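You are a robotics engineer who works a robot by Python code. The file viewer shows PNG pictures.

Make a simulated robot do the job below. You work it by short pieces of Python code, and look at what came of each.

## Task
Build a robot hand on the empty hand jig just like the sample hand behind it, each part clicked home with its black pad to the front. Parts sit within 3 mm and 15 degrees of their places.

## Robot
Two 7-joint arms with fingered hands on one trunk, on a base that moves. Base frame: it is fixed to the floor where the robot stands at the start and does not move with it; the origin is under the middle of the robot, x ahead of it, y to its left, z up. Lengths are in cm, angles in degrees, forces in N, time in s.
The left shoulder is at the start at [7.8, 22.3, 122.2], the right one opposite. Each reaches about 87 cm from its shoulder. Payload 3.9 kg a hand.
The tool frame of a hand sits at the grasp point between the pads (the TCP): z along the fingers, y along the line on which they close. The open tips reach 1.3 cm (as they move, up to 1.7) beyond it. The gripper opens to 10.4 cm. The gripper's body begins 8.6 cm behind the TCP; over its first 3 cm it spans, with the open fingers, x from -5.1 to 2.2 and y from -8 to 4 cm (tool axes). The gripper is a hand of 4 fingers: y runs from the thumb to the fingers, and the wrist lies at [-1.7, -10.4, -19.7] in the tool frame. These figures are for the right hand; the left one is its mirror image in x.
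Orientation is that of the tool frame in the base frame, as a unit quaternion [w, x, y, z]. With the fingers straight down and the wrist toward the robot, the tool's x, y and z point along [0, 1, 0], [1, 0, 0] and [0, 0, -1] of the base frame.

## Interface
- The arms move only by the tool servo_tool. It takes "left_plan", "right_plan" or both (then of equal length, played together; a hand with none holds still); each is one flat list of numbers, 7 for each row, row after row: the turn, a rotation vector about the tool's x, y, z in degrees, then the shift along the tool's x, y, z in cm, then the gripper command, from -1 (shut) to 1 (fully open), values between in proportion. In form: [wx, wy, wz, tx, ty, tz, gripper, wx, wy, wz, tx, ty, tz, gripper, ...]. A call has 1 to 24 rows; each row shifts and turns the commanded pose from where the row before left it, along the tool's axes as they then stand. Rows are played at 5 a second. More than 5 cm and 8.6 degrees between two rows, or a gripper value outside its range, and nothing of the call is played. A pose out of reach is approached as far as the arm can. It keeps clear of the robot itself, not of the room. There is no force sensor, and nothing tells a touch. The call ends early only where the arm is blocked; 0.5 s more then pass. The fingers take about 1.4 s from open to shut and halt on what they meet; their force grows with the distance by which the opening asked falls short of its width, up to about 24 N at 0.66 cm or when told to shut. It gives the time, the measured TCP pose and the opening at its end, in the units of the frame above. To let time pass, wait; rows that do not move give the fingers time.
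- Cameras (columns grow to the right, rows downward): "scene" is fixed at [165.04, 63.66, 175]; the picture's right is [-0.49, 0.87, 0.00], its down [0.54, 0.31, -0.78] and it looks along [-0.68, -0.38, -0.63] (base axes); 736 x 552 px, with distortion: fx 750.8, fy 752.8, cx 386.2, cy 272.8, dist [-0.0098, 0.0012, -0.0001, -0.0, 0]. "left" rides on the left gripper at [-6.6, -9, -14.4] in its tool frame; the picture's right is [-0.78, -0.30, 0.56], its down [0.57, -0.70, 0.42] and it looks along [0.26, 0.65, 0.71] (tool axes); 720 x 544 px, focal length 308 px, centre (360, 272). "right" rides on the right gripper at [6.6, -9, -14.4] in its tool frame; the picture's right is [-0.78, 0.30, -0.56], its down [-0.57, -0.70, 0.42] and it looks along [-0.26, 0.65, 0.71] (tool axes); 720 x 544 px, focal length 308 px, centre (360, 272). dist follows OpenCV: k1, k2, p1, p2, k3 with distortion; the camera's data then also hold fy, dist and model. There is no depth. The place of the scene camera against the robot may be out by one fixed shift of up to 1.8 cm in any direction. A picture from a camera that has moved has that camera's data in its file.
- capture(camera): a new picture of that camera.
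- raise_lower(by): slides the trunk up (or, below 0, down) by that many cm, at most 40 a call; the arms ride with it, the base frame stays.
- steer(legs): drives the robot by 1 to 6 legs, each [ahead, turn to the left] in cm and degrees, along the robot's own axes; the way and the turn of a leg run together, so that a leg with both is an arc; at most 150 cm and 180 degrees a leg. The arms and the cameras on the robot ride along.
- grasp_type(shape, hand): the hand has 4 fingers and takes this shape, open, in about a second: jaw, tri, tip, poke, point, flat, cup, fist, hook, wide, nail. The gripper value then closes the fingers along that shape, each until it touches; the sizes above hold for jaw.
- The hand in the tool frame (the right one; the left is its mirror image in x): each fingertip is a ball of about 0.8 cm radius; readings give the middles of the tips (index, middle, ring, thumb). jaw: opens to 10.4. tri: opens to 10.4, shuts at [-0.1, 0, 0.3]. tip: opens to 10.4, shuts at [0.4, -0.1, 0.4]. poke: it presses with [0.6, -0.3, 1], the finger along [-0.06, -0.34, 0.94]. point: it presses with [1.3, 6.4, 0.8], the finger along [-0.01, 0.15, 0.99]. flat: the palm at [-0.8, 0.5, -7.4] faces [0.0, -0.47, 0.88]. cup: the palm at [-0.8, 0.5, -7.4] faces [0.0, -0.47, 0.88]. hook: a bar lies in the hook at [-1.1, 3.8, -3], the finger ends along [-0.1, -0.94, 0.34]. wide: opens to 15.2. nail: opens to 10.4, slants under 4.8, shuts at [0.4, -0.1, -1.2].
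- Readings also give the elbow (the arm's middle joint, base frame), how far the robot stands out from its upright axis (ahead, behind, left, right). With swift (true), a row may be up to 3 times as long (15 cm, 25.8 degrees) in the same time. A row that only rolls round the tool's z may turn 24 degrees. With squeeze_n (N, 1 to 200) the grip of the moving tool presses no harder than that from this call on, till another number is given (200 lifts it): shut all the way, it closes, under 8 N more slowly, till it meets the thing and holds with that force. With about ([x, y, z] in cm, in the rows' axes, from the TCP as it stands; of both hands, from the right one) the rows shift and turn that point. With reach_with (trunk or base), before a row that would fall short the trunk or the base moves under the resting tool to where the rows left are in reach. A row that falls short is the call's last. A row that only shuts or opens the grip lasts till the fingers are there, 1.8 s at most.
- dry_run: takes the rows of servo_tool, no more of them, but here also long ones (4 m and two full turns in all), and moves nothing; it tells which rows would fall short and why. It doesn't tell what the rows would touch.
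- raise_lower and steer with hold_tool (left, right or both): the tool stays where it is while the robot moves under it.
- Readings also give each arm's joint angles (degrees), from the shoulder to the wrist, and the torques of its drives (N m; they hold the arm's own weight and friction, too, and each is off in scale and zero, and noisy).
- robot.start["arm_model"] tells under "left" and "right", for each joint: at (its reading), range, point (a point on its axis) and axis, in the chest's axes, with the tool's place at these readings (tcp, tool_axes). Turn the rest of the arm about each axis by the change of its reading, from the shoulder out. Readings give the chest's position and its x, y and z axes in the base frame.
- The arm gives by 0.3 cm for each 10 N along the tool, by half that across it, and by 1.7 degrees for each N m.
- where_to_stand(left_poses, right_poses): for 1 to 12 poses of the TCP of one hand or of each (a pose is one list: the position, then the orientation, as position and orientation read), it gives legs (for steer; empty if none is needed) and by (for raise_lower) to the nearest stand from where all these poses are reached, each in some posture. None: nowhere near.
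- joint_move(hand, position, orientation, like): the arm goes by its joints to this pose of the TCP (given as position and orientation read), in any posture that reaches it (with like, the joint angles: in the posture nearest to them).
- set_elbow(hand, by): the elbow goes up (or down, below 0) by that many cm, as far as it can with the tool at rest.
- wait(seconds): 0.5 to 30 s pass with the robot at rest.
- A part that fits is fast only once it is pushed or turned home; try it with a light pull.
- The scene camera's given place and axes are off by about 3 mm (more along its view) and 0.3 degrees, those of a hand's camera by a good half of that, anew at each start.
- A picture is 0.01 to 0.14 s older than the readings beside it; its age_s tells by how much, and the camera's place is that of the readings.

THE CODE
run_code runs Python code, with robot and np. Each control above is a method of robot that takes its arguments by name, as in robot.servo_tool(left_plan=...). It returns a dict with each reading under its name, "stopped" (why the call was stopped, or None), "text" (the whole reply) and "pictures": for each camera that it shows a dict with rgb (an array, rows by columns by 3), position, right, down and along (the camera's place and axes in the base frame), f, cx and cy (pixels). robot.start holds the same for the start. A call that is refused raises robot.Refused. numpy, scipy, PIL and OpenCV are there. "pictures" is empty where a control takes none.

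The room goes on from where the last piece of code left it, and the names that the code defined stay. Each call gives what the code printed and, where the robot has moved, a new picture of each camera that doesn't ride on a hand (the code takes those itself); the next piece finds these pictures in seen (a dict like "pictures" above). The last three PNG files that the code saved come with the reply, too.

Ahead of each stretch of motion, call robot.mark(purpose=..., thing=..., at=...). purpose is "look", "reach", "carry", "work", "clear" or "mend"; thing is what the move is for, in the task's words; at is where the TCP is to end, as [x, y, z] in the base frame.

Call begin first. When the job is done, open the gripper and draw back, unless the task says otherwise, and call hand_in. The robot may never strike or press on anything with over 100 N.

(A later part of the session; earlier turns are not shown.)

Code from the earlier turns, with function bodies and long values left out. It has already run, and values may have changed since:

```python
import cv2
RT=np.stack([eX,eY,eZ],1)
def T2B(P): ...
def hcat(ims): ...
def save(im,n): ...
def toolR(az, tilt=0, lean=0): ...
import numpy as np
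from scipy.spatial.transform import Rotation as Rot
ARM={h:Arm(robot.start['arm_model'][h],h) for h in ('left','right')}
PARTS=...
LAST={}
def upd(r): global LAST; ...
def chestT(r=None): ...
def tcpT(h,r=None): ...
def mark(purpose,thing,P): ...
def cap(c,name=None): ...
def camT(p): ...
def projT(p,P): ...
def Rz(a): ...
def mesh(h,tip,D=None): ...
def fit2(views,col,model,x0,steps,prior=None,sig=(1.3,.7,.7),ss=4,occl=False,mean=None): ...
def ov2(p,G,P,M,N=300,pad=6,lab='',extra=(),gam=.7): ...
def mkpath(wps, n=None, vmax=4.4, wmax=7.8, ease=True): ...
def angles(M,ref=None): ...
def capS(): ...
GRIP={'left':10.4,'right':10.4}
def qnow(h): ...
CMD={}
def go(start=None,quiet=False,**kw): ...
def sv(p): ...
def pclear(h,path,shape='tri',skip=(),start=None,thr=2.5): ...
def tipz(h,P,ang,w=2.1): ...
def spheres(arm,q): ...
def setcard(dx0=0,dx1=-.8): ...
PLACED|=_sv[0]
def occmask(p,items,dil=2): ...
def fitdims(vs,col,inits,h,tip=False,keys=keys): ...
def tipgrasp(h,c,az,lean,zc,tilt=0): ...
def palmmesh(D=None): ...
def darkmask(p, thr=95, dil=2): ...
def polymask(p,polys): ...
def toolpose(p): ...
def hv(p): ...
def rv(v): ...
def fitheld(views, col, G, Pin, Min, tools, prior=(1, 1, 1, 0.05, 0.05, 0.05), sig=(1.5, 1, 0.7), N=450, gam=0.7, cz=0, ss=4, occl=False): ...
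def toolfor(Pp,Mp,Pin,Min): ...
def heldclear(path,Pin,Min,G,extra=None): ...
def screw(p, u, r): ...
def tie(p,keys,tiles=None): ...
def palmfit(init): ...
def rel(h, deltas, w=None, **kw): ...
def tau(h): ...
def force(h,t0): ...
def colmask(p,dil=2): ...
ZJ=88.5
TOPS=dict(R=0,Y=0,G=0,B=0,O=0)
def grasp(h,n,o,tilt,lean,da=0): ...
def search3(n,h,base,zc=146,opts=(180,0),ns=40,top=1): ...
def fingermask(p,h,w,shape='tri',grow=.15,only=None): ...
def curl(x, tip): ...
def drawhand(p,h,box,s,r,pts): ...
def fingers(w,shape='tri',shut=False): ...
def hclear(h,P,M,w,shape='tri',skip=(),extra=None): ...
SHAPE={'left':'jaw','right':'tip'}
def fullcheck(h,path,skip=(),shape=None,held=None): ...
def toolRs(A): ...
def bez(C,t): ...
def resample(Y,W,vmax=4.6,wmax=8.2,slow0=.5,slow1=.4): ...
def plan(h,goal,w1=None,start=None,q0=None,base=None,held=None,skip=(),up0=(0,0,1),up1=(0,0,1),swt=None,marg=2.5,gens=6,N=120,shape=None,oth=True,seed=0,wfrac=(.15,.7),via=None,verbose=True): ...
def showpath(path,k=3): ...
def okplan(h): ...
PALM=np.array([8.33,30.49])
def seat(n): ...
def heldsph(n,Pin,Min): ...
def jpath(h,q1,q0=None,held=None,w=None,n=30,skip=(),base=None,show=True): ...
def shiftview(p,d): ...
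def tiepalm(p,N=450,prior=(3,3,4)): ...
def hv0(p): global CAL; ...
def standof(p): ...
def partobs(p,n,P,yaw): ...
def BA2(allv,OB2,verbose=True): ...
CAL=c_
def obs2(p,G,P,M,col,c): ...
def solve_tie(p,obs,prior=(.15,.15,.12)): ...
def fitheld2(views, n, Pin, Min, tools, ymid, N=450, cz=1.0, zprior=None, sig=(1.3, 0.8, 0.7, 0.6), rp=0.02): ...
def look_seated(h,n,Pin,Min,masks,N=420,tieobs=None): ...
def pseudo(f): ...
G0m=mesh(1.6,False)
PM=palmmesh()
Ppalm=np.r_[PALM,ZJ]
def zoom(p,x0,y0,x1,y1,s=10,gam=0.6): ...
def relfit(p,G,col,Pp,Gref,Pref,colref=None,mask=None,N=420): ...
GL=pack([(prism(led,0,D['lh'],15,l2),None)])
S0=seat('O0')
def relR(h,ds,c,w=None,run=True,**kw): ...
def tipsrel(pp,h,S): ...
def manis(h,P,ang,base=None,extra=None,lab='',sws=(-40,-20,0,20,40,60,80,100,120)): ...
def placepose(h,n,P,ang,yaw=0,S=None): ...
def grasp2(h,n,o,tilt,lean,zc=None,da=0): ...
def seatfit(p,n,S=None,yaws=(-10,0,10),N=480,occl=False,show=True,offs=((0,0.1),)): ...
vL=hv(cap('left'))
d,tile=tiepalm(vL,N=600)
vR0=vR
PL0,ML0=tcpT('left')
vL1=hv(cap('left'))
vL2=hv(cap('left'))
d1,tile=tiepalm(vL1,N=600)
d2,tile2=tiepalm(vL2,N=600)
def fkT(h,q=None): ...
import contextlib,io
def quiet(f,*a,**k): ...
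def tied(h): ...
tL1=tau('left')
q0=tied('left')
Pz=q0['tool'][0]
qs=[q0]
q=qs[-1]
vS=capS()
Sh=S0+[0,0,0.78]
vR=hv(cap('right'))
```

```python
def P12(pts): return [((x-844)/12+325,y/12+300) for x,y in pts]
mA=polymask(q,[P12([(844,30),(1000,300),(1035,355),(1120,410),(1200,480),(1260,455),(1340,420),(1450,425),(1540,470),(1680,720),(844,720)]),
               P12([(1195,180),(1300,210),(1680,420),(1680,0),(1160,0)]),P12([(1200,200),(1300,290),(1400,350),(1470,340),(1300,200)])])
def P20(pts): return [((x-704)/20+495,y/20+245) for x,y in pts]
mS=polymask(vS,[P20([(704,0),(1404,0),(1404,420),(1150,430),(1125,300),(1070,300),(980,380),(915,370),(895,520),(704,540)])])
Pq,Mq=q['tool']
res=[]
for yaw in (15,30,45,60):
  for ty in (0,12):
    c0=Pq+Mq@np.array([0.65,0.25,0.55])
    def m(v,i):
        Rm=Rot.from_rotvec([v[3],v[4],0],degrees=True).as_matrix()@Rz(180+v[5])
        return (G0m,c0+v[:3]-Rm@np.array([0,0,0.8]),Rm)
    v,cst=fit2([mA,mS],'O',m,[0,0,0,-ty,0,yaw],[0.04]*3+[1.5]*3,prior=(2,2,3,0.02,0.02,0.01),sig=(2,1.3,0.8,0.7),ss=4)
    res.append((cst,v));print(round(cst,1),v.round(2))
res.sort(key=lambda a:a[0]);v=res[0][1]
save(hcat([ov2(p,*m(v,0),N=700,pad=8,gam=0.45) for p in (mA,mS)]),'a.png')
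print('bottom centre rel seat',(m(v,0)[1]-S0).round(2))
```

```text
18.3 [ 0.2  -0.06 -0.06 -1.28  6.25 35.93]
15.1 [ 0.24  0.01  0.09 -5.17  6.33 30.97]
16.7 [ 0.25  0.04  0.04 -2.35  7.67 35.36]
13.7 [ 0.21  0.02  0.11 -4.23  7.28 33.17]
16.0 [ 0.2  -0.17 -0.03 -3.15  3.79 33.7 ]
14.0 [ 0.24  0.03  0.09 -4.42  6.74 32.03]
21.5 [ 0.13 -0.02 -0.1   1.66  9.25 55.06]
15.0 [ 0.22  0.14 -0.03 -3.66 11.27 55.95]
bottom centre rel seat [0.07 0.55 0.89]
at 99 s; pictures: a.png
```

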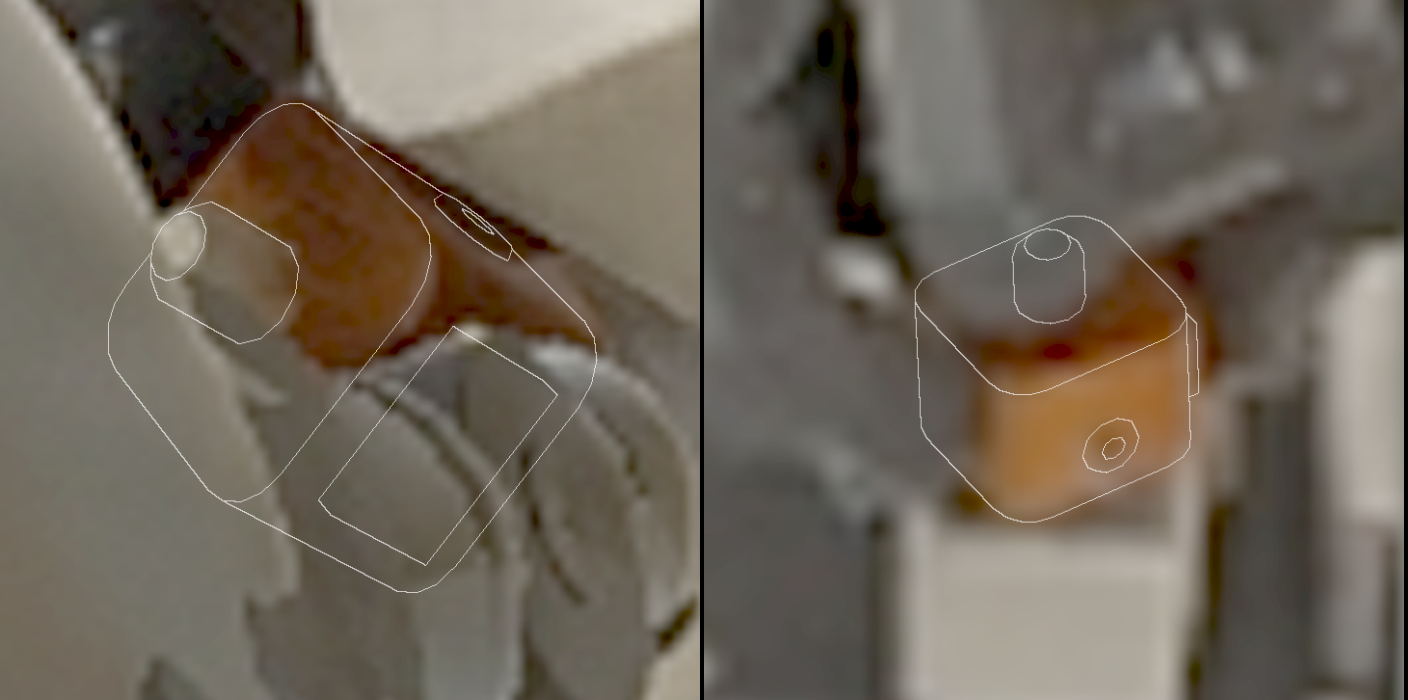

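```python
PR,MR=vR0['tool']
PinR=MR.T@(np.array([PARTS['O1'][0],PARTS['O1'][1],85.])-PR);MinR=MR.T@Rz(PARTS['O1'][2])
thR=[(330,372),(331,353),(340,342),(351,338),(363,341),(372,330),(381,324),(392,295),(420,280),(420,400),(345,400)]
mR=polymask(vR,[thR])
G1m=mesh(3.6,False)
c0=PinR+MinR@[0,0,2.6]
def mh(v,i):
    P,M=mR['tool'];Rm=Rot.from_rotvec([v[3],v[4],v[5]],degrees=True).as_matrix()@M@MinR
    return (G1m,P+M@c0+v[:3]-Rm@np.array([0,0,2.6]),Rm)
v,cst=fit2([mR],'O',mh,np.zeros(6),[0.04]*3+[1.]*3,prior=(1,1,20,0.02,0.02,0.01),sig=(2,1.3,0.8,0.7),ss=4);print(v.round(2),cst)
_,Pb_,Mb_=mh(v,0);P,M=mR['tool']
print('tips in part frame',[(Mb_.T@(P+M@np.array(t)-Pb_)).round(2).tolist() for t in LAST['right_fingertips']])
PinR1,MinR1=M.T@(Pb_-P),M.T@Mb_
def drawtips(p,h,box,s=7,gam=0.55):
    im=zoom(p,*box,s=s,gam=gam).copy();P,M=p['tool']
    for t in p['read'][h+'_fingertips']:
        c=P+M@np.array(t);u=projT(p,c);rr=0.8*p['f']/((T2B(c)-p['position'])@p['along'])
        cv2.circle(im,(int((u[0]+0.5-box[0])*s),int((u[1]+0.5-box[1])*s)),int(rr*s),(0,255,0),1)
    return im
save(hcat([ov2(mR,*mh(v,0),N=600,pad=8,gam=0.55),drawtips(vR0,'right',(300,270,400,370),6),drawtips(vL,'left',(320,270,420,390),5)]),'a.png')
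for nm in ('R16','R17','p18','p1'):
    pp=globals()[nm];print(nm,pp['read']['right_fingertips'],pp['read']['right_gripper_width'])
```

```text
[ 0.04  0.3   0.01 -1.73 -1.43 -0.33] 99.27420806884766
tips in part frame [[-1.31, -0.91, 2.41], [-1.22, 0.97, 2.63], [1.03, 1.97, 9.48], [1.87, -0.27, 2.54]]
R16 [[0.78, 1.37, 0.41], [-1.06, -0.2, -5.67], [-2.95, -0.43, -6.44], [-0.06, -1.68, 0.35]] 1.74
R17 [[0.77, 1.23, 0.31], [-1.06, -0.2, -5.67], [-2.95, -0.43, -6.44], [-0.35, -1.44, 0.17]] 1.63
p18 [[0.82, 1.34, 0.27], [-1.06, -0.2, -5.67], [-2.95, -0.43, -6.44], [-0.23, -1.5, 0.17]] 1.77
p1 [[0.82, 1.34, 0.27], [-1.06, -0.2, -5.67], [-2.95, -0.43, -6.44], [-0.54, -1.34, 0.06]] 1.68
at 99 s; pictures: a.png
```

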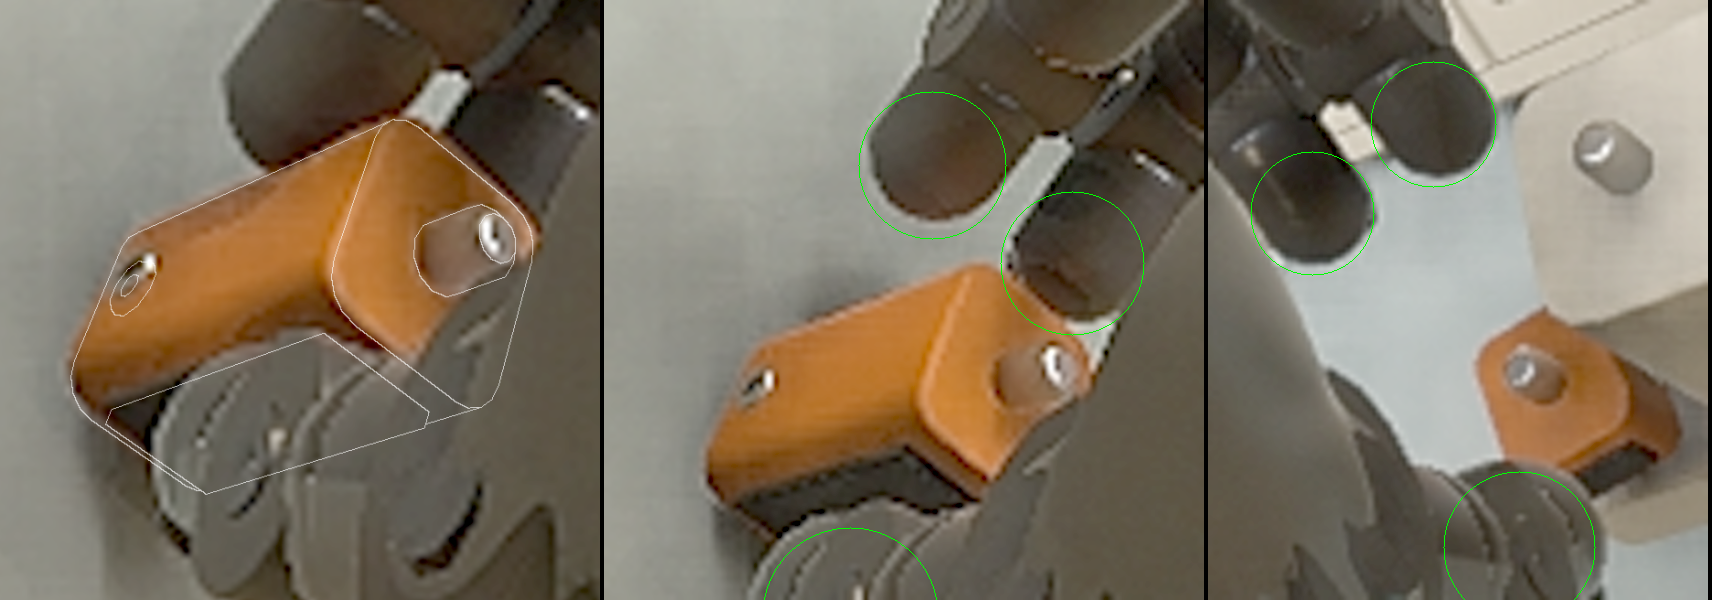

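```python
Pq,Mq=q['tool'];bc=S0+np.array([0.02,0.52,0.87])
def relpath(h,cur,ds,c,w=None):
    # cur: true (tied) pose; returns path in the same frame, to be played with start=cur
    P,M=cur;w=GRIP[h] if w is None else w;out=[]
    for d in ds:
        Rr=Rot.from_rotvec(d[3],degrees=True).as_matrix() if len(d)>3 else np.eye(3)
        out.append((c+Rr@(P-c)+np.array(d[:3],float),Rr@M,d[4] if len(d)>4 else w))
    return out
rv=np.array([4.5,-6.5,0])
pathL=relpath('left',(Pq,Mq),[(0,-0.25,0.05,rv*0.5),(-0.02,-0.52,0.02,rv),(-0.02,-0.52,-0.1,rv),(-0.02,-0.52,-0.35,rv),(-0.02,-0.52,-0.62,rv)],bc)
PR,MR=tcpT('right')
pathR=[(PR+[0,0,z],MR,0) for z in (0.4,1.1,2.0,2.8,3.3)]
mark('mend','orange knuckle (thumb)',pathL[-1][0])
tL2=tau('left');PLACED.add('O1')
r=go(left=pathL,right=pathR,start={'left':(Pq,Mq)},quiet=True)
q2=tied('left');print((q2['tool'][0]-pathL[-1][0]).round(2),force('left',tL2).round(1),LAST['left_fingertips'])
vR1=hv(cap('right'));print(LAST['right_fingertips'],LAST['right_gripper_width'])
vS=capS()
save(hcat([zoom(q,325,300,395,360,s=8,gam=0.45),zoom(q2,325,300,395,360,s=8,gam=0.45),zoom(vS,495,245,530,280,s=14,gam=0.5)]),'a.png')
save(hcat([zoom(vR,300,290,400,380,s=7),zoom(vR1,300,290,400,380,s=7)]),'b.png')
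```

```text
[-0.01 -0.13  0.32] [-1.8 -0.7 -7.7] [[-0.84, 0.95, 0.2], [1.1, 1.87, 0.37], [3.05, -0.39, -6.55], [-0.06, -1.06, 0.2]]
[[0.75, 1.51, 0.38], [-1.15, 1.45, 0.38], [-3.0, -0.56, -6.37], [0.05, -1.66, 0.22]] 1.56
at 100 s; pictures: scene, a.png, b.png
```

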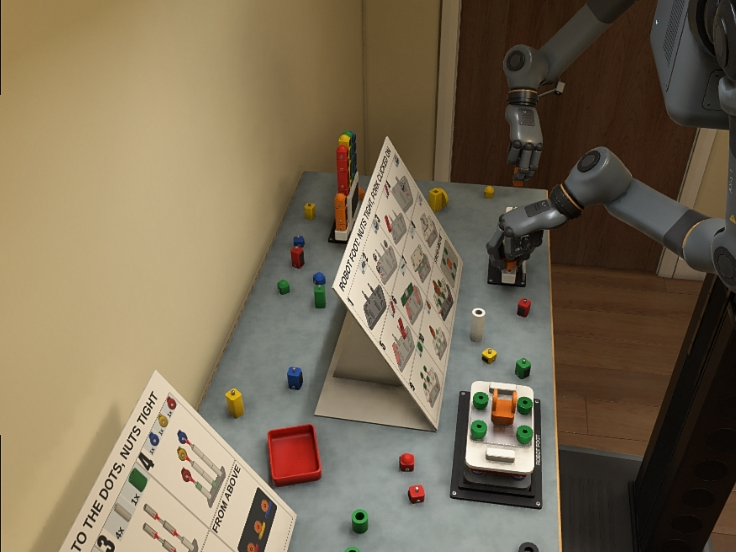

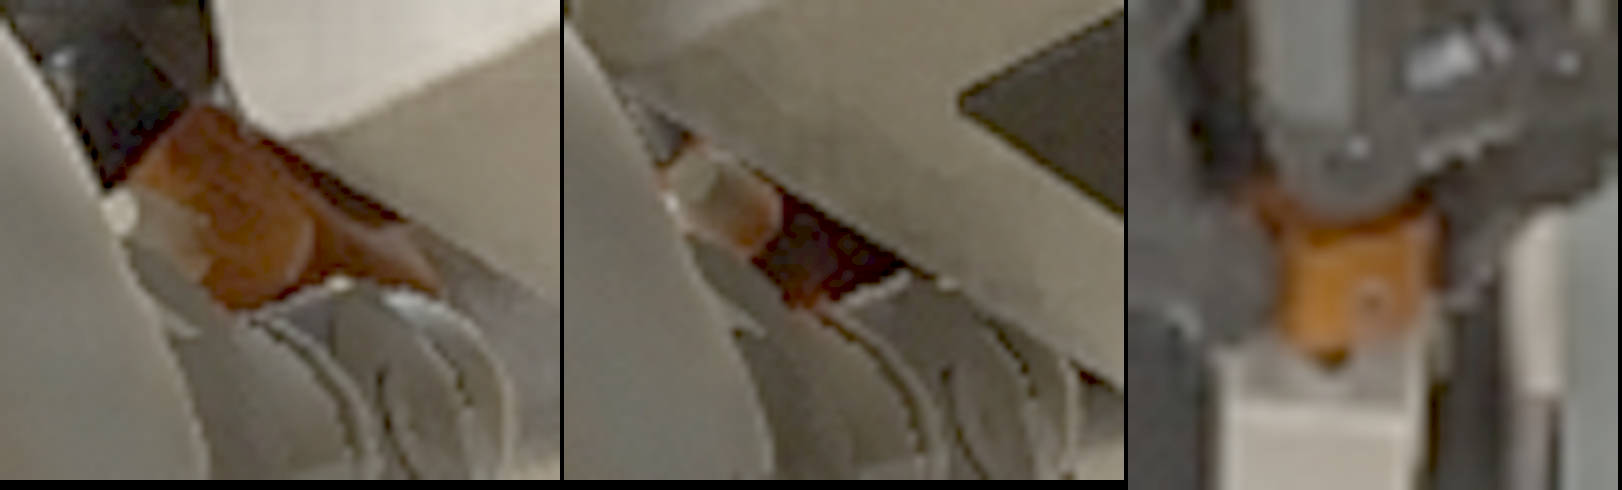

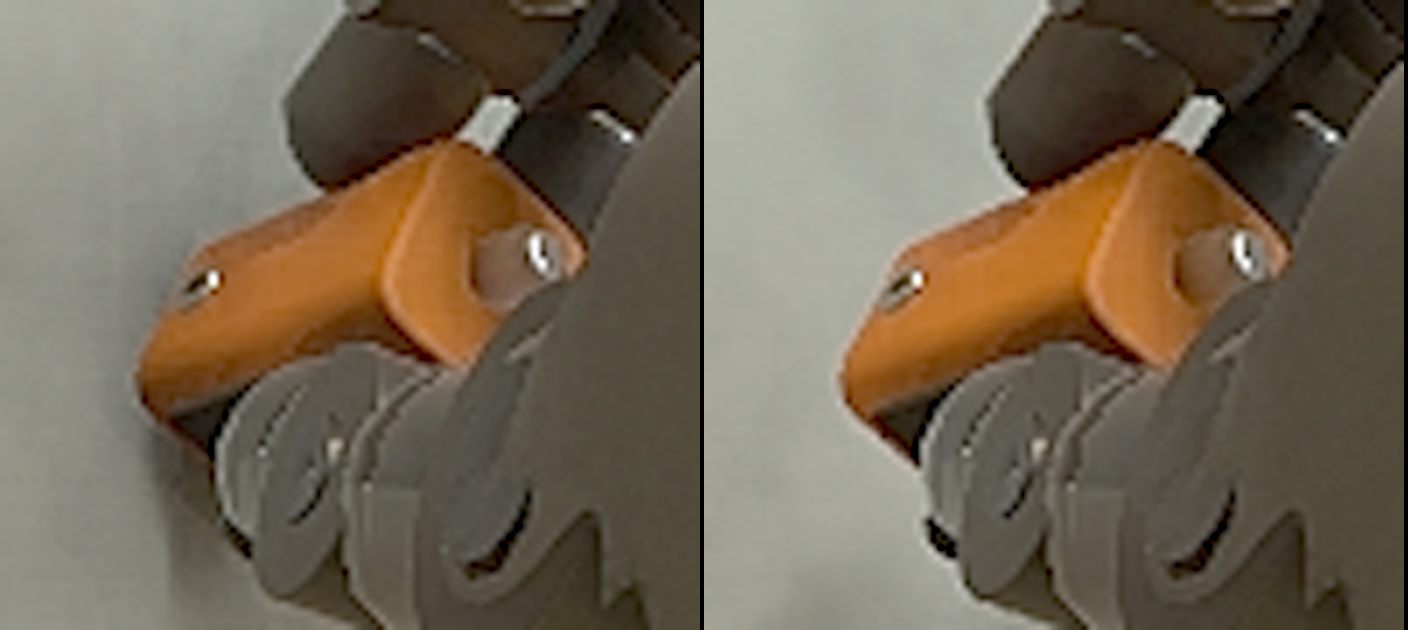

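```python
print(projT(vS,S0+[0,0,0.0]).round(1),projT(vS,S0+[0,0,0.6]).round(1))
Pq2,Mq2=q2['tool']
# prior pose from the earlier in-hand estimate
Rm0=Rot.from_rotvec([-4.5,6.5,0],degrees=True).as_matrix()@Rz(213)
PinL=Mq.T@(bc-Pq);MinL=Mq.T@Rm0
Pb0,Mb0=Pq2+Mq2@PinL,Mq2@MinL
print((Pb0-S0).round(2),tipsrel(q2,'left',S0))
ex=[(PM,Ppalm,Rz(180),(0,255,255))]
save(hcat([ov2(q2,G0m,Pb0,Mb0,N=750,pad=6,gam=0.4,extra=ex),ov2(vS,G0m,Pb0,Mb0,N=750,pad=8,gam=0.6,extra=ex)]),'a.png')
save(hcat([zoom(q2,330,305,380,350,s=16,gam=0.35),zoom(vS,498,252,526,280,s=26,gam=0.8)]),'b.png')
```

```text
[508.5 270.7] [508.8 268.1]
[-0.01 -0.13  0.57] [[0.78, -1.47, 1.63], [1.32, 0.62, 1.68], [-2.07, 1.59, 8.34], [-1.33, -1.09, 1.41]]
at 100 s; pictures: a.png, b.png
```

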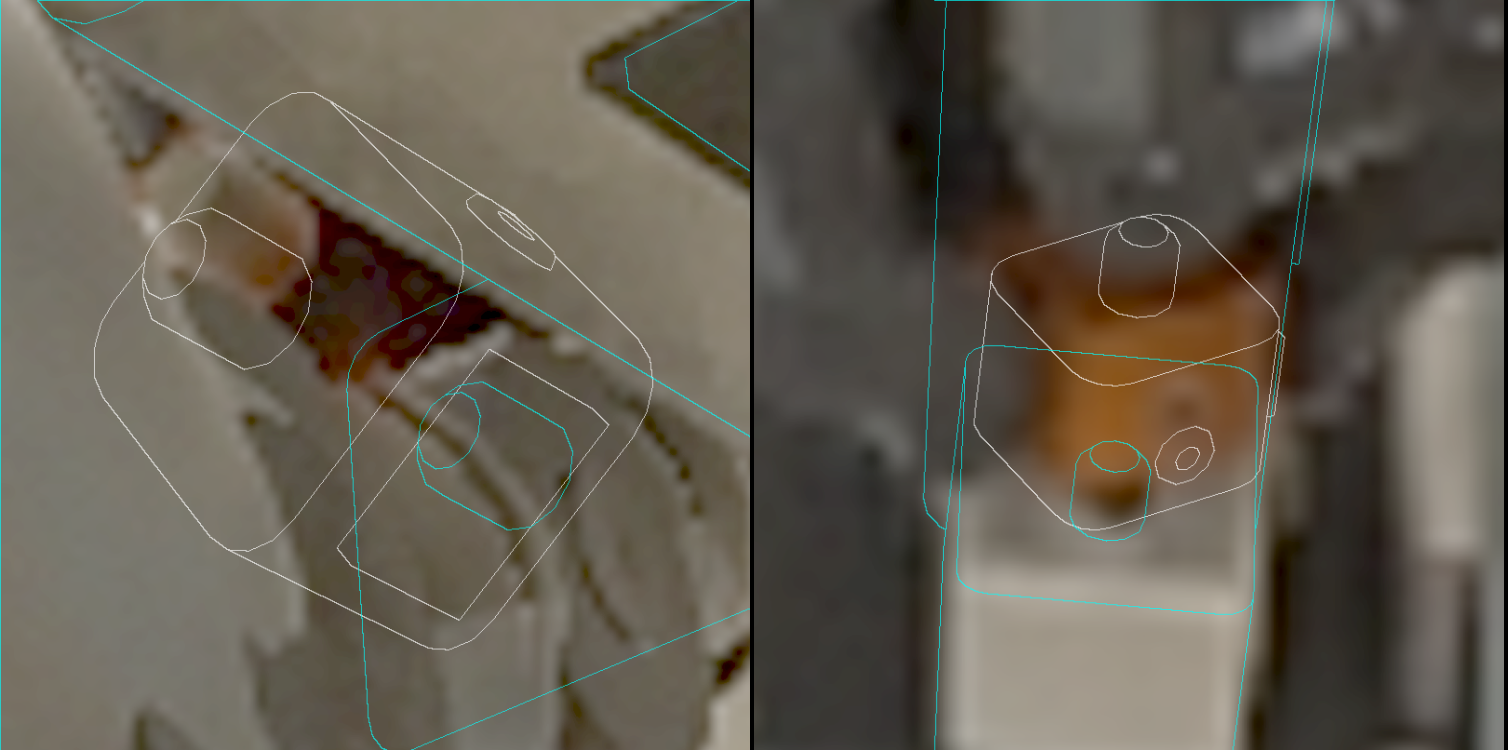

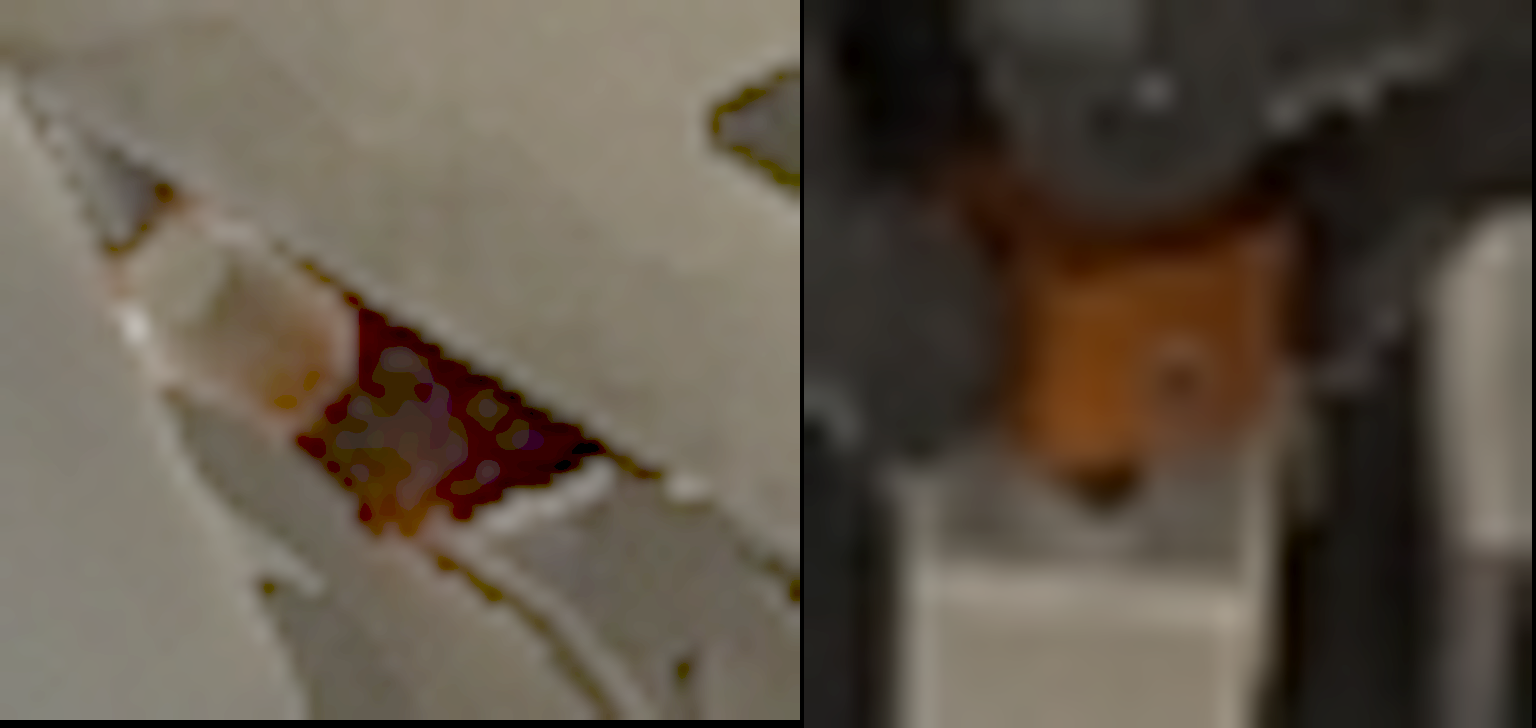

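```python
LH=[(0,544),(0,200),(205,205),(260,198),(285,200),(330,225),(372,255),(378,290),(362,312),(352,330),(372,335),(388,345),(392,372),(388,395),(372,410),(330,420),(300,440),(280,544)]
def tie6(p,polys=(),N=600,rot=True,init=None,G=None):
    mp=polymask(p,polys) if len(polys) else p
    Ppalm=np.r_[PALM,ZJ];c=Ppalm+[0,1,6];G=G or PM
    def model(v,i):
        Rm=Rot.from_rotvec(v[3:6],degrees=True).as_matrix() if rot else np.eye(3)
        return (G,c+v[:3]+Rm@(Ppalm-c),Rm@Rz(180))
    k=6 if rot else 3
    v,cst=fit2([mp],None,model,np.zeros(k) if init is None else init,([0.04]*3+[0.3]*3)[:k],prior=([2,2,2]+[1,1,1])[:k],sig=(3,2,1.3,0.8,0.7),ss=3)
    return v,cst,ov2(p,*model(v,0),N=N,gam=0.7)
raw=hv(cap('left'))
v,cst,t1=tie6(raw,[LH],N=800,rot=False);print(v.round(2),cst,(raw['tool'][0]-v[:3]).round(2),Pq2.round(2),pathL[-1][0].round(2))
im=raw['rgb'].copy();cv2.polylines(im,[np.array(LH,np.int32)],True,(0,255,0),1)
save(hcat([t1,cv2.resize(im[100:500,250:650],(800,800))]),'a.png')
```

```text
[ 0.16 -0.2  -0.12] 1926.9173583984375 [ 8.03 36.71 92.27] [ 8.   36.72 92.3 ] [ 8.01 36.85 91.98]
at 100 s; pictures: a.png
```

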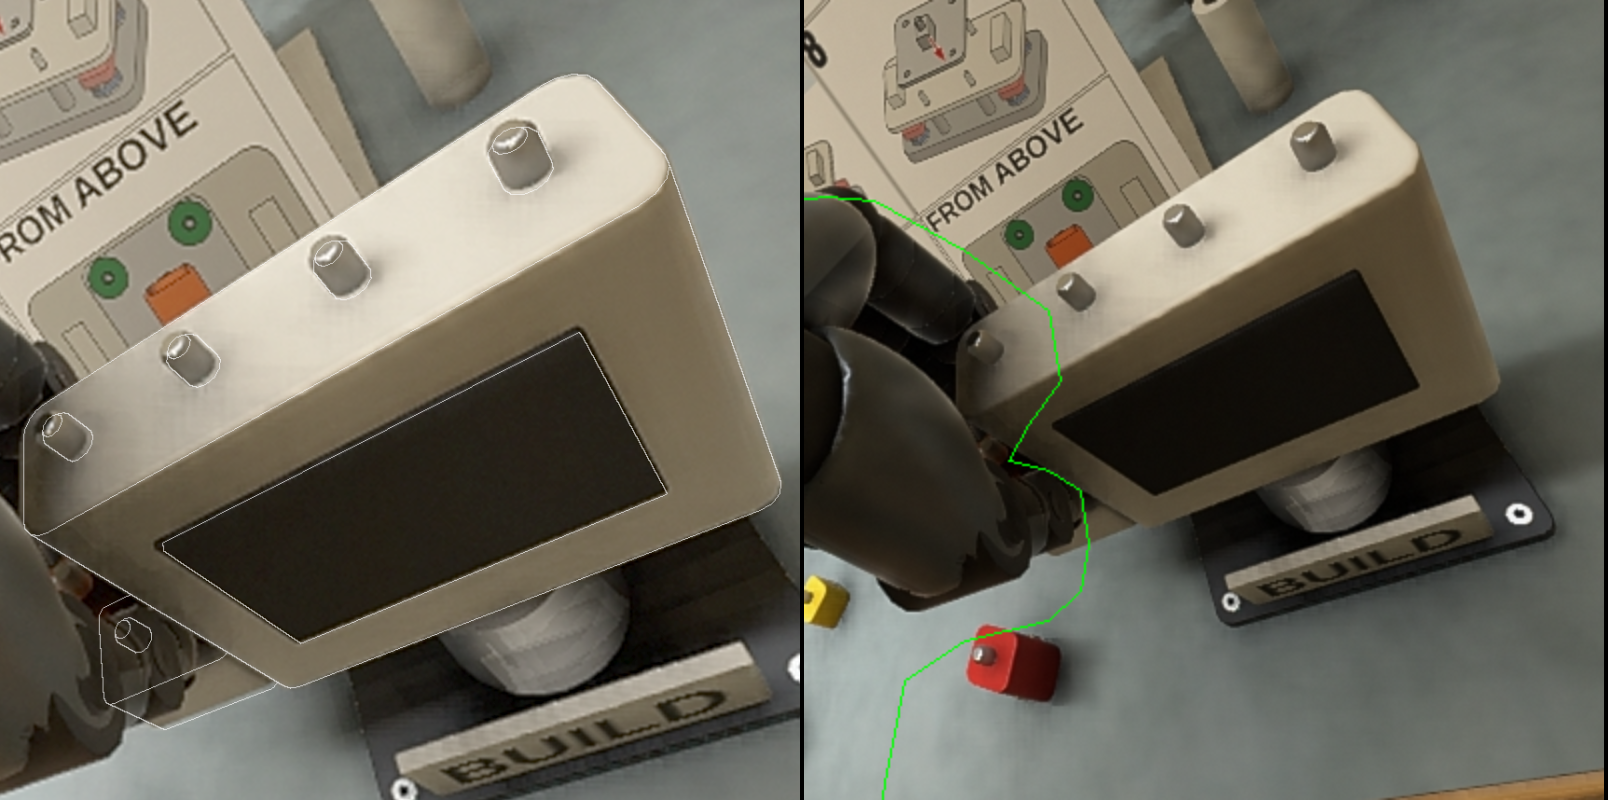

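```python
def rayT(p,u):
    # numerical back-projection through projT
    c=camT(p);a=RT.T@p['along'];r=RT.T@p['right'];dn=RT.T@p['down']
    x=np.array([(u[0]-p['cx'])/p['f'],(u[1]-p['cy'])/p['f']])
    for _ in range(6):
        d=a+x[0]*r+x[1]*dn;x+=(np.array(u)-projT(p,c+30*d))/p['f']
    d=a+x[0]*r+x[1]*dn;return c,d/np.linalg.norm(d)
def atZ(p,u,z):
    c,d=rayT(p,u);return c+d*(z-c[2])/d[2]
for z in (93.3,93.4,93.5): print('stud top',(atZ(q2,(340.4,321.4),z)-S0).round(2))
print('stud base',(atZ(q2,(347.0,326.3),92.76)-S0).round(2))
# scene: tie by the ledge and fit the knuckle
def P26(pts): return [((x-804)/26+498,y/26+252) for x,y in pts]
mS=polymask(vS,[P26([(804,0),(1532,0),(1532,400),(1290,380),(1290,190),(1130,235),(1000,150),(930,210),(1010,290),(990,440),(804,480)])])
d_=S0-camT(vS);d_/=np.linalg.norm(d_);e1=np.cross(d_,[0,0,1.]);e1/=np.linalg.norm(e1);e2=np.cross(e1,d_)
mS2=polymask(mS,[P26([(990,440),(1100,520),(1290,420),(1290,100),(990,100)])])
vr,_=fit2([mS2],None,lambda v,i:(GL,Ppalm+v[0]*e1+v[1]*e2,Rz(180)),np.zeros(2),[0.04]*2,sig=(1.3,0.7),ss=5);print('scene tie',vr.round(2),e1.round(2),e2.round(2))
SB=vr[0]*e1+vr[1]*e2;mS=shiftview(mS,-SB)
for yaw in (30,42):
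    def m(v,i):
        Rm=Rot.from_rotvec([v[2],v[3],0],degrees=True).as_matrix()@Rz(180+v[4])
        return (G0m,S0+[v[0],v[1],0.6],Rm)
    v,cst=fit2([mS],'O',m,[0,-0.2,0,0,yaw],[0.04]*2+[1.5]*3,prior=(1,1,0.1,0.1,0.01),sig=(1.3,0.8,0.7),ss=5);print(cst,v.round(2))
save(ov2(mS,*m(v,0),N=750,pad=8,gam=0.6,extra=ex),'a.png')
```

```text
stud top [ 0.45 -0.13  2.75]
stud top [ 0.36 -0.21  2.85]
stud top [ 0.28 -0.3   2.95]
stud base [ 0.34 -0.16  2.21]
scene tie [0.04 0.15] [-1.    0.06  0.  ] [-0.04 -0.62  0.79]
3.372396469116211 [-0.17 -0.19  1.06 -0.3  22.93]
3.695190668106079 [-0.17 -0.14  1.4   0.27 30.33]
at 100 s; pictures: a.png
```

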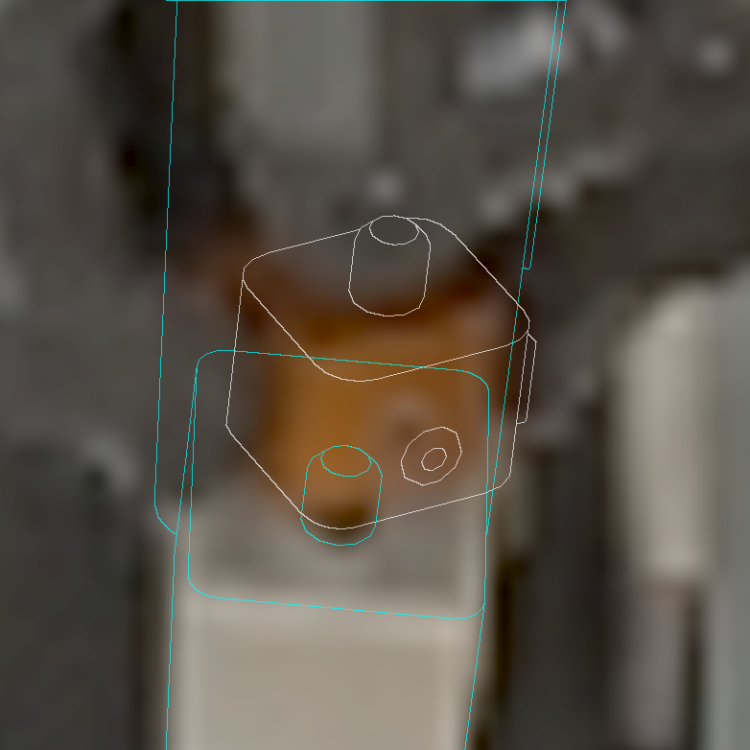

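```python
Pq2,Mq2=q2['tool'];bc2=S0+np.array([-0.03,-0.28,0.6]);rv=np.array([-1,-5,0.])
pathL=relpath('left',(Pq2,Mq2),[(0,0.05,0.3,rv*0.3),(0.03,0.2,0.42,rv*0.8),(0.05,0.3,0.35,rv),(0.05,0.3,0.1,rv),(0.05,0.3,-0.08,rv)],bc2)
r=go(left=pathL,start={'left':(Pq2,Mq2)},quiet=True)
q3=tied('left');print((q3['tool'][0]-pathL[-1][0]).round(2),force('left',tL2).round(1),LAST['left_fingertips'])
print(tipsrel(q3,'left',S0))
vS2=capS()
save(hcat([zoom(q2,325,300,395,360,s=8,gam=0.45),zoom(q3,325,300,395,360,s=8,gam=0.45)]),'a.png')
save(hcat([zoom(vS,498,252,526,280,s=26,gam=0.8),zoom(vS2,498,252,526,280,s=26,gam=0.8)]),'b.png')
```

```text
[-0.13 -0.03 -0.29] [ 1.2  2.4 -1.4] [[-0.77, 0.92, 0.26], [1.16, 1.76, 0.34], [3.05, -0.39, -6.55], [0.04, -1.18, 0.19]]
[[0.58, -1.11, 1.28], [1.02, 0.94, 1.4], [-2.8, 1.99, 7.73], [-1.61, -0.73, 0.93]]
at 102 s; pictures: scene, a.png, b.png
```

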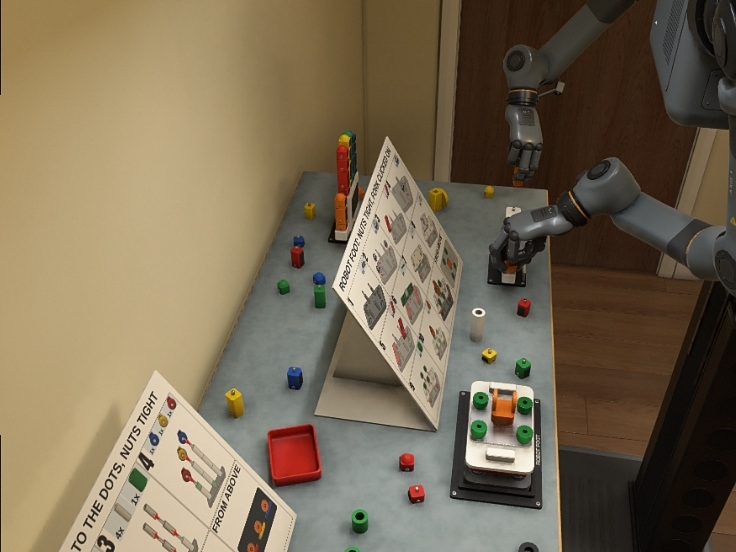

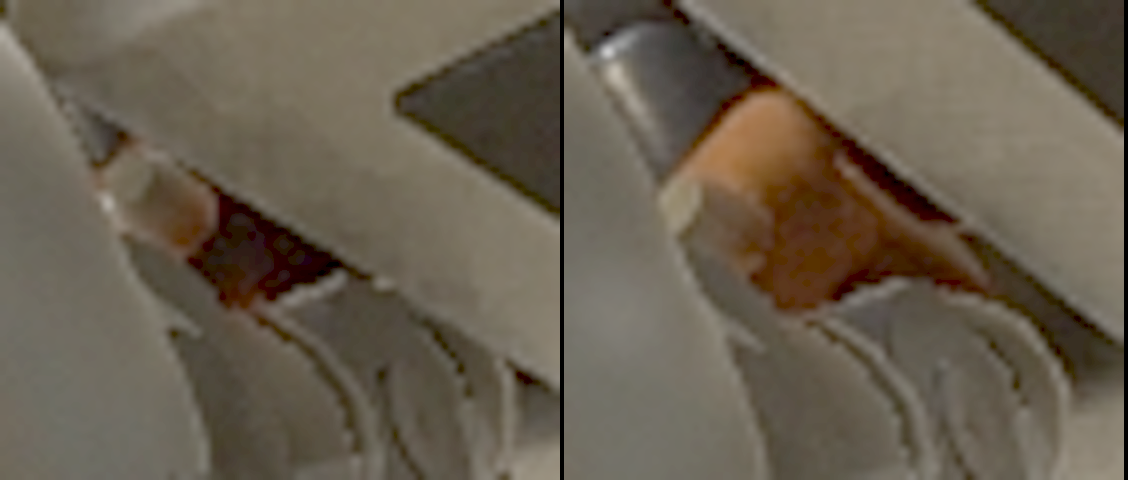

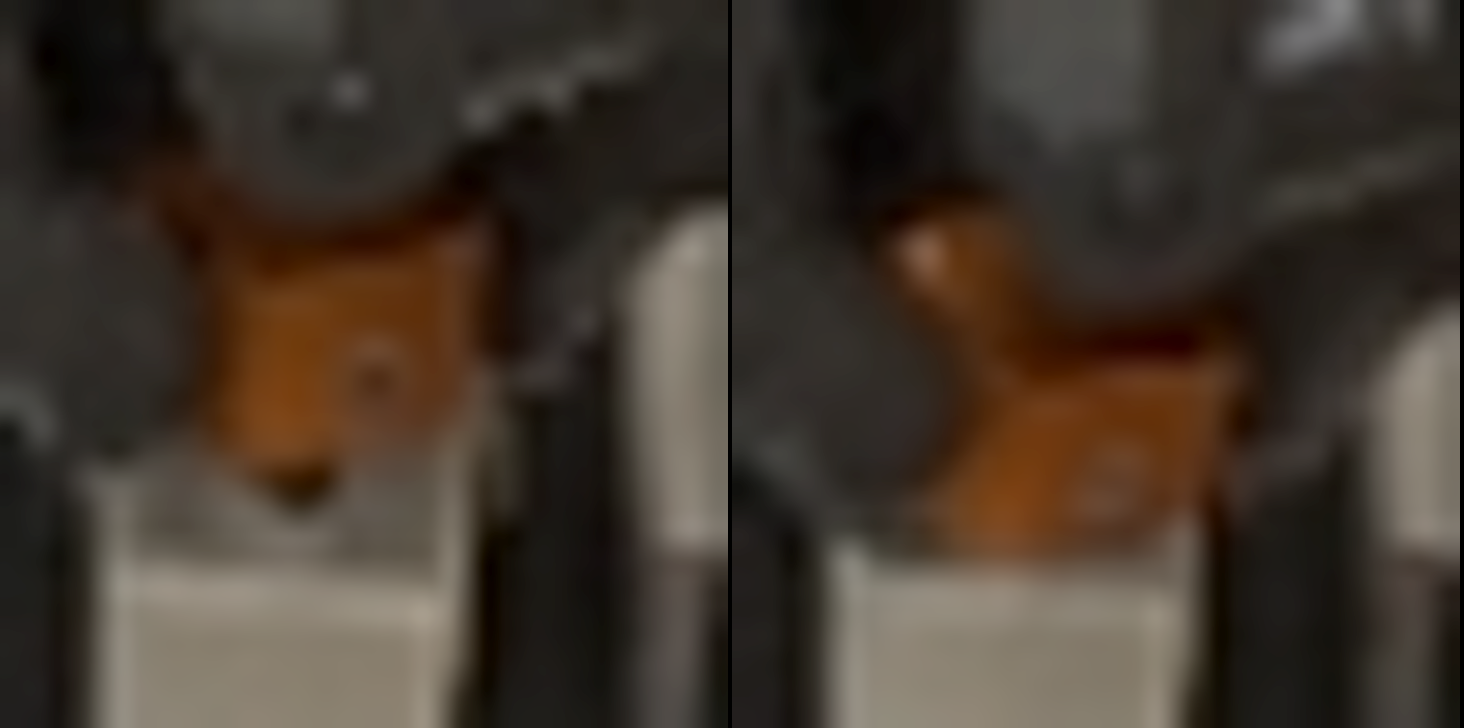

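```python
P3,M3=q3['tool'];A3=angles(M3,10);print(P3,A3)
Ph=S0+np.array([-0.2,0.5,5.9])
pathL=[(P3,M3,2.4),(P3+[0,0.1,0.05],M3,3.4)]+mkpath([(P3+[0,0.1,0.05],A3,3.4),(P3+[0.05,0.35,1.8],(A3[0]+2,A3[1]*0.7,0),3.6),(Ph,(24,0,-4),4.5)],n=4)
print(pclear('left',pathL,'tri',skip=('O0',),start=(P3,M3,2.1)))
print(hclear('left',Ph,toolR(24,0,-4),10.4,'tip',skip=('O0',)))
mark('mend','orange knuckle (thumb)',Ph)
r=go(left=pathL,start={'left':(P3,M3)})
r=upd(robot.grasp_type(shape='tip',hand='left'));SHAPE['left']='tip';GRIP['left']=10.4
print(LAST['left_fingertips'])
q4=tied('left');vS=capS()
vv,t=seatfit(q4,'O0',S=S0+[0,0,0.15],yaws=(20,33,45),offs=((0,0),),N=600)
vv,t2=seatfit(shiftview(vS,-SB),'O0',S=S0+[0,0,0.15],yaws=(20,33,45),offs=((0,0),),N=600)
save(hcat([t,t2]),'a.png');save(zoom(q4,250,200,520,450,s=3),'b.png')
```

```text
[ 7.82 37.01 91.91] [ 11.6  -11.96   0.85]
{'built': -0.58}
{'table': 10.270803863414267, 'wall': 41.63411138689356, 'card': 7.588085985199027, 'strut': 15.05604666455648, 'card2': 53.95682597065185, 'sample': 26.749441672611685, 'foot': 22.77486342404127, 'tubes': 10.084612714980594, 'rods': 69.23809999768878, 'loose': 9.722486146116182, 'built': 3.419366567428558}
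left P[ 8.27 38.02 96.32] ang[23.9  0.3 -3.7] w4.34 sw-21 q[-22.   6. -63. 100. -53. -78.  90.] zc145.8 {'built': 2.8, 'self': 2.8} err[ 0.14 -0.04 -0.13] [ 0.1  0.4 -0.1]
[[-1.15, 5.71, 0.22], [1.1, -0.29, -4.34], [3.04, -0.71, -5.43], [0.0, -5.96, 0.12]]
O0 [(118.2, [-0.13, 0.19, 42.89]), (118.3, [-0.13, 0.19, 42.85]), (121.4, [-0.13, 0.19, 40.76])]
O0 [(7.8, [0.07, -0.14, 41.03]), (8.6, [0.08, -0.14, 41.49]), (8.6, [0.08, -0.14, 38.49])]
at 105 s; pictures: scene, a.png, b.png
```

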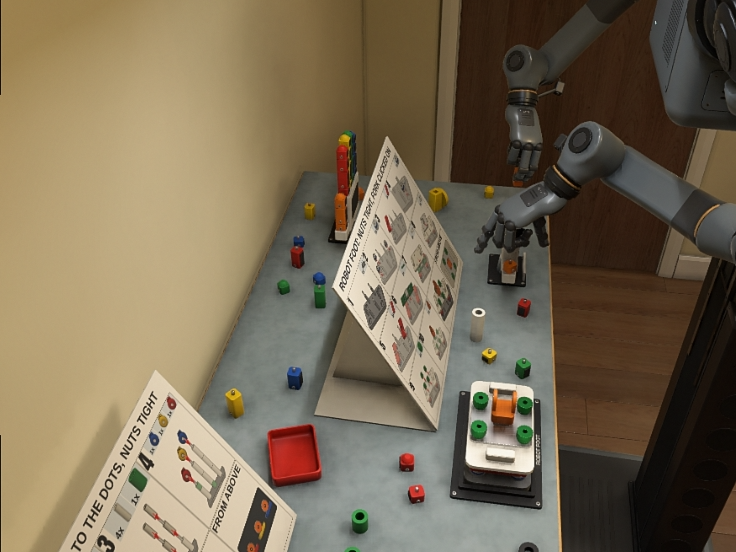

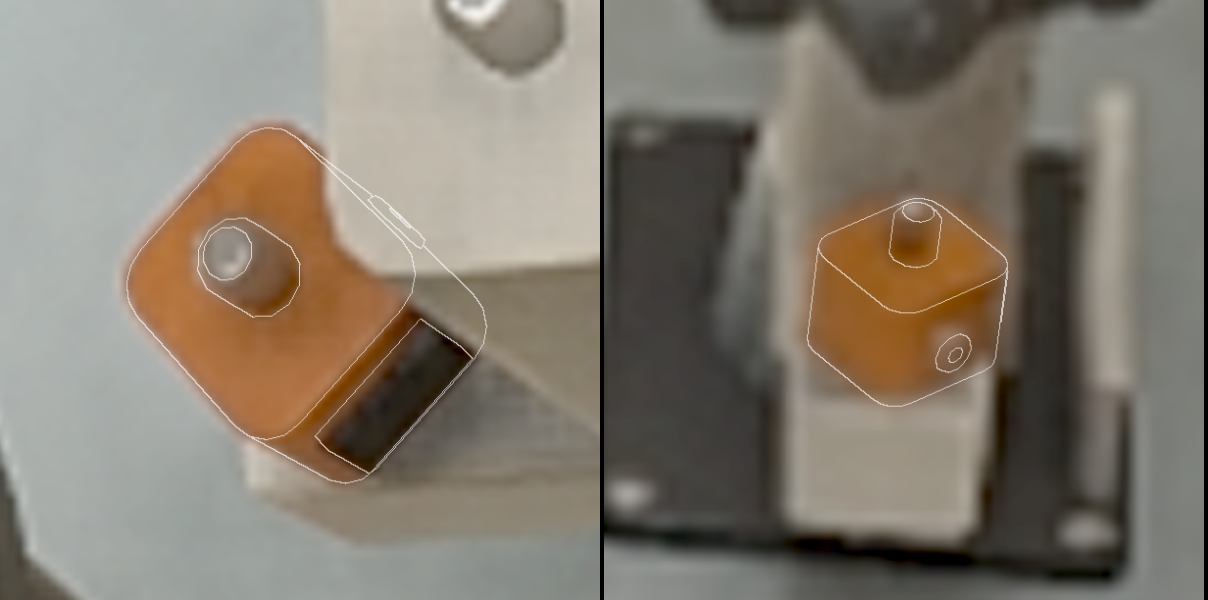

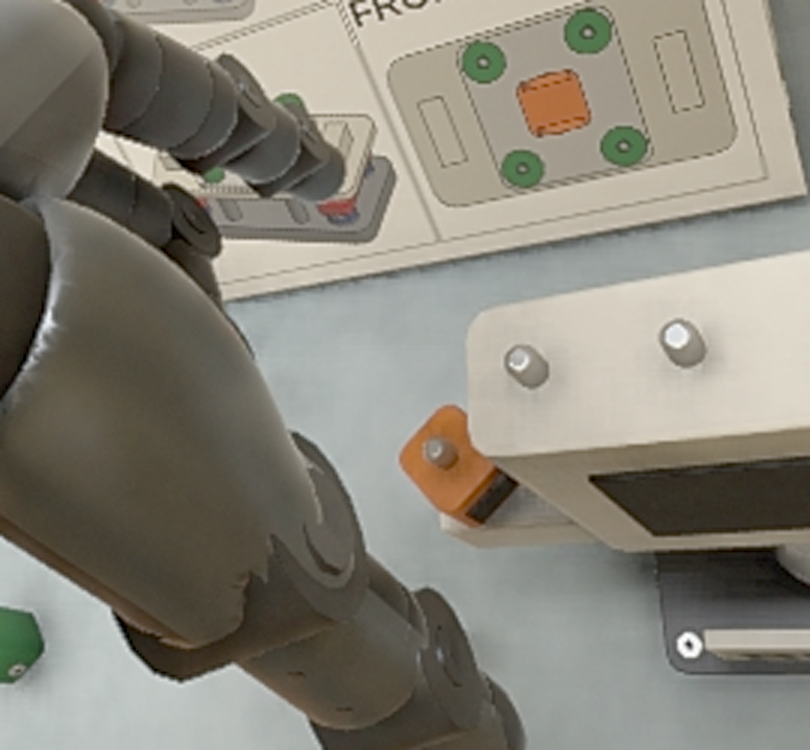

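```python
def pinch(h,c,ang):
    # TCP pose whose fingertip pinch centre lies at c
    M=toolR(*ang);m=ARM[h].m
    return np.array(c,float)-M@np.array([0.33*m,-0.08,0.33]),M
print(ARM['left'].m,ARM['right'].m)
TOPS['O']=0
for az in (45,52,58,62):
  for lean in (-6,-12,-18):
    cc=S0+[0,0,1.05]+0.07*np.array([np.cos(np.radians(223)),np.sin(np.radians(223)),0])
    P,M=pinch('left',cc,(az,0,lean))
    P2=S0+Rz(-43)@(P-S0);M2=Rz(-43)@M
    print(az,lean,[round(hclear('left',P,M,w,'tip',skip=('O0',))['built'],2) for w in (2,3.4)],[round(hclear('left',P2,M2,w,'tip',skip=('O0',))['built'],2) for w in (2,3.4)],
       [round(hclear('left',P+[0,0,z],M,3.6,'tip',skip=('O0',))['built'],2) for z in (1,2,3)])
TOPS['O']=1.6
```

```text
-1 1
45 -6 [0.04, 0.05] [0.11, 0.46] [0.06, 0.06, 0.06]
45 -12 [0.1, 0.04] [0.16, 0.5] [0.05, 0.05, 0.05]
45 -18 [0.06, 0.04] [0.2, 0.54] [0.04, 0.04, 0.04]
52 -6 [-0.27, -0.26] [0.12, 0.48] [-0.26, -0.26, -0.26]
52 -12 [-0.05, -0.26] [0.17, 0.52] [-0.26, -0.26, -0.26]
52 -18 [-0.01, -0.27] [0.21, 0.56] [-0.27, -0.27, -0.27]
58 -6 [-0.54, -0.52] [0.13, 0.49] [-0.53, -0.53, -0.53]
58 -12 [-0.28, -0.52] [0.17, 0.53] [-0.53, -0.53, -0.53]
58 -18 [-0.19, -0.53] [0.21, 0.57] [-0.54, -0.54, -0.54]
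62 -6 [-0.72, -0.7] [0.13, 0.48] [-0.71, -0.71, -0.71]
62 -12 [-0.44, -0.7] [0.17, 0.52] [-0.72, -0.72, -0.72]
62 -18 [-0.33, -0.71] [0.22, 0.56] [-0.72, -0.72, -0.72]
at 105 s; pictures: none, as the robot has not moved
```

```python
raw=hv(cap('left'))
v,cst,t1=tie6(raw,[],N=800,rot=False);print(v.round(2),cst,(raw['tool'][0]-v[:3]).round(2),q4['tool'][0].round(2),raw['tool'][0].round(2),CMD['left'][0].round(2))
v6,cst,t2=tie6(raw,[],N=800,rot=True,init=np.r_[v,0,0,0]);print(v6.round(2),cst)
qq=shiftview(raw,-v[:3])
mk=polymask(qq,[[(405,300),(407,345),(412,351),(440,375),(520,375),(520,300)]])
vv,t=seatfit(mk,'O0',S=S0,yaws=(43,),offs=((0,0),(-0.1,0.2)),N=800)
save(hcat([t2,t]),'a.png')
c=S0+[0,0,.8];d_=c-camT(qq);d_/=np.linalg.norm(d_);e1=np.cross(d_,[0,0,1.]);e1/=np.linalg.norm(e1);e2=np.cross(e1,d_);print(d_.round(2),e1.round(2),e2.round(2))
```

```text
[ 0.08 -0.22 -0.24] 2155.0107421875 [ 8.22 38.2  96.51] [ 8.22 38.19 96.49] [ 8.3  37.98 96.27] [ 8.13 38.06 96.45]
[ 0.1  -0.24 -0.29 -0.36  0.22 -0.25] 2140.04736328125
O0 [(45.1, [-0.14, 0.27, 42.14]), (47.0, [-0.14, 0.27, 42.19])]
[ 0.27  0.37 -0.89] [ 0.81 -0.59  0.  ] [0.52 0.72 0.45]
at 105 s; pictures: a.png
```

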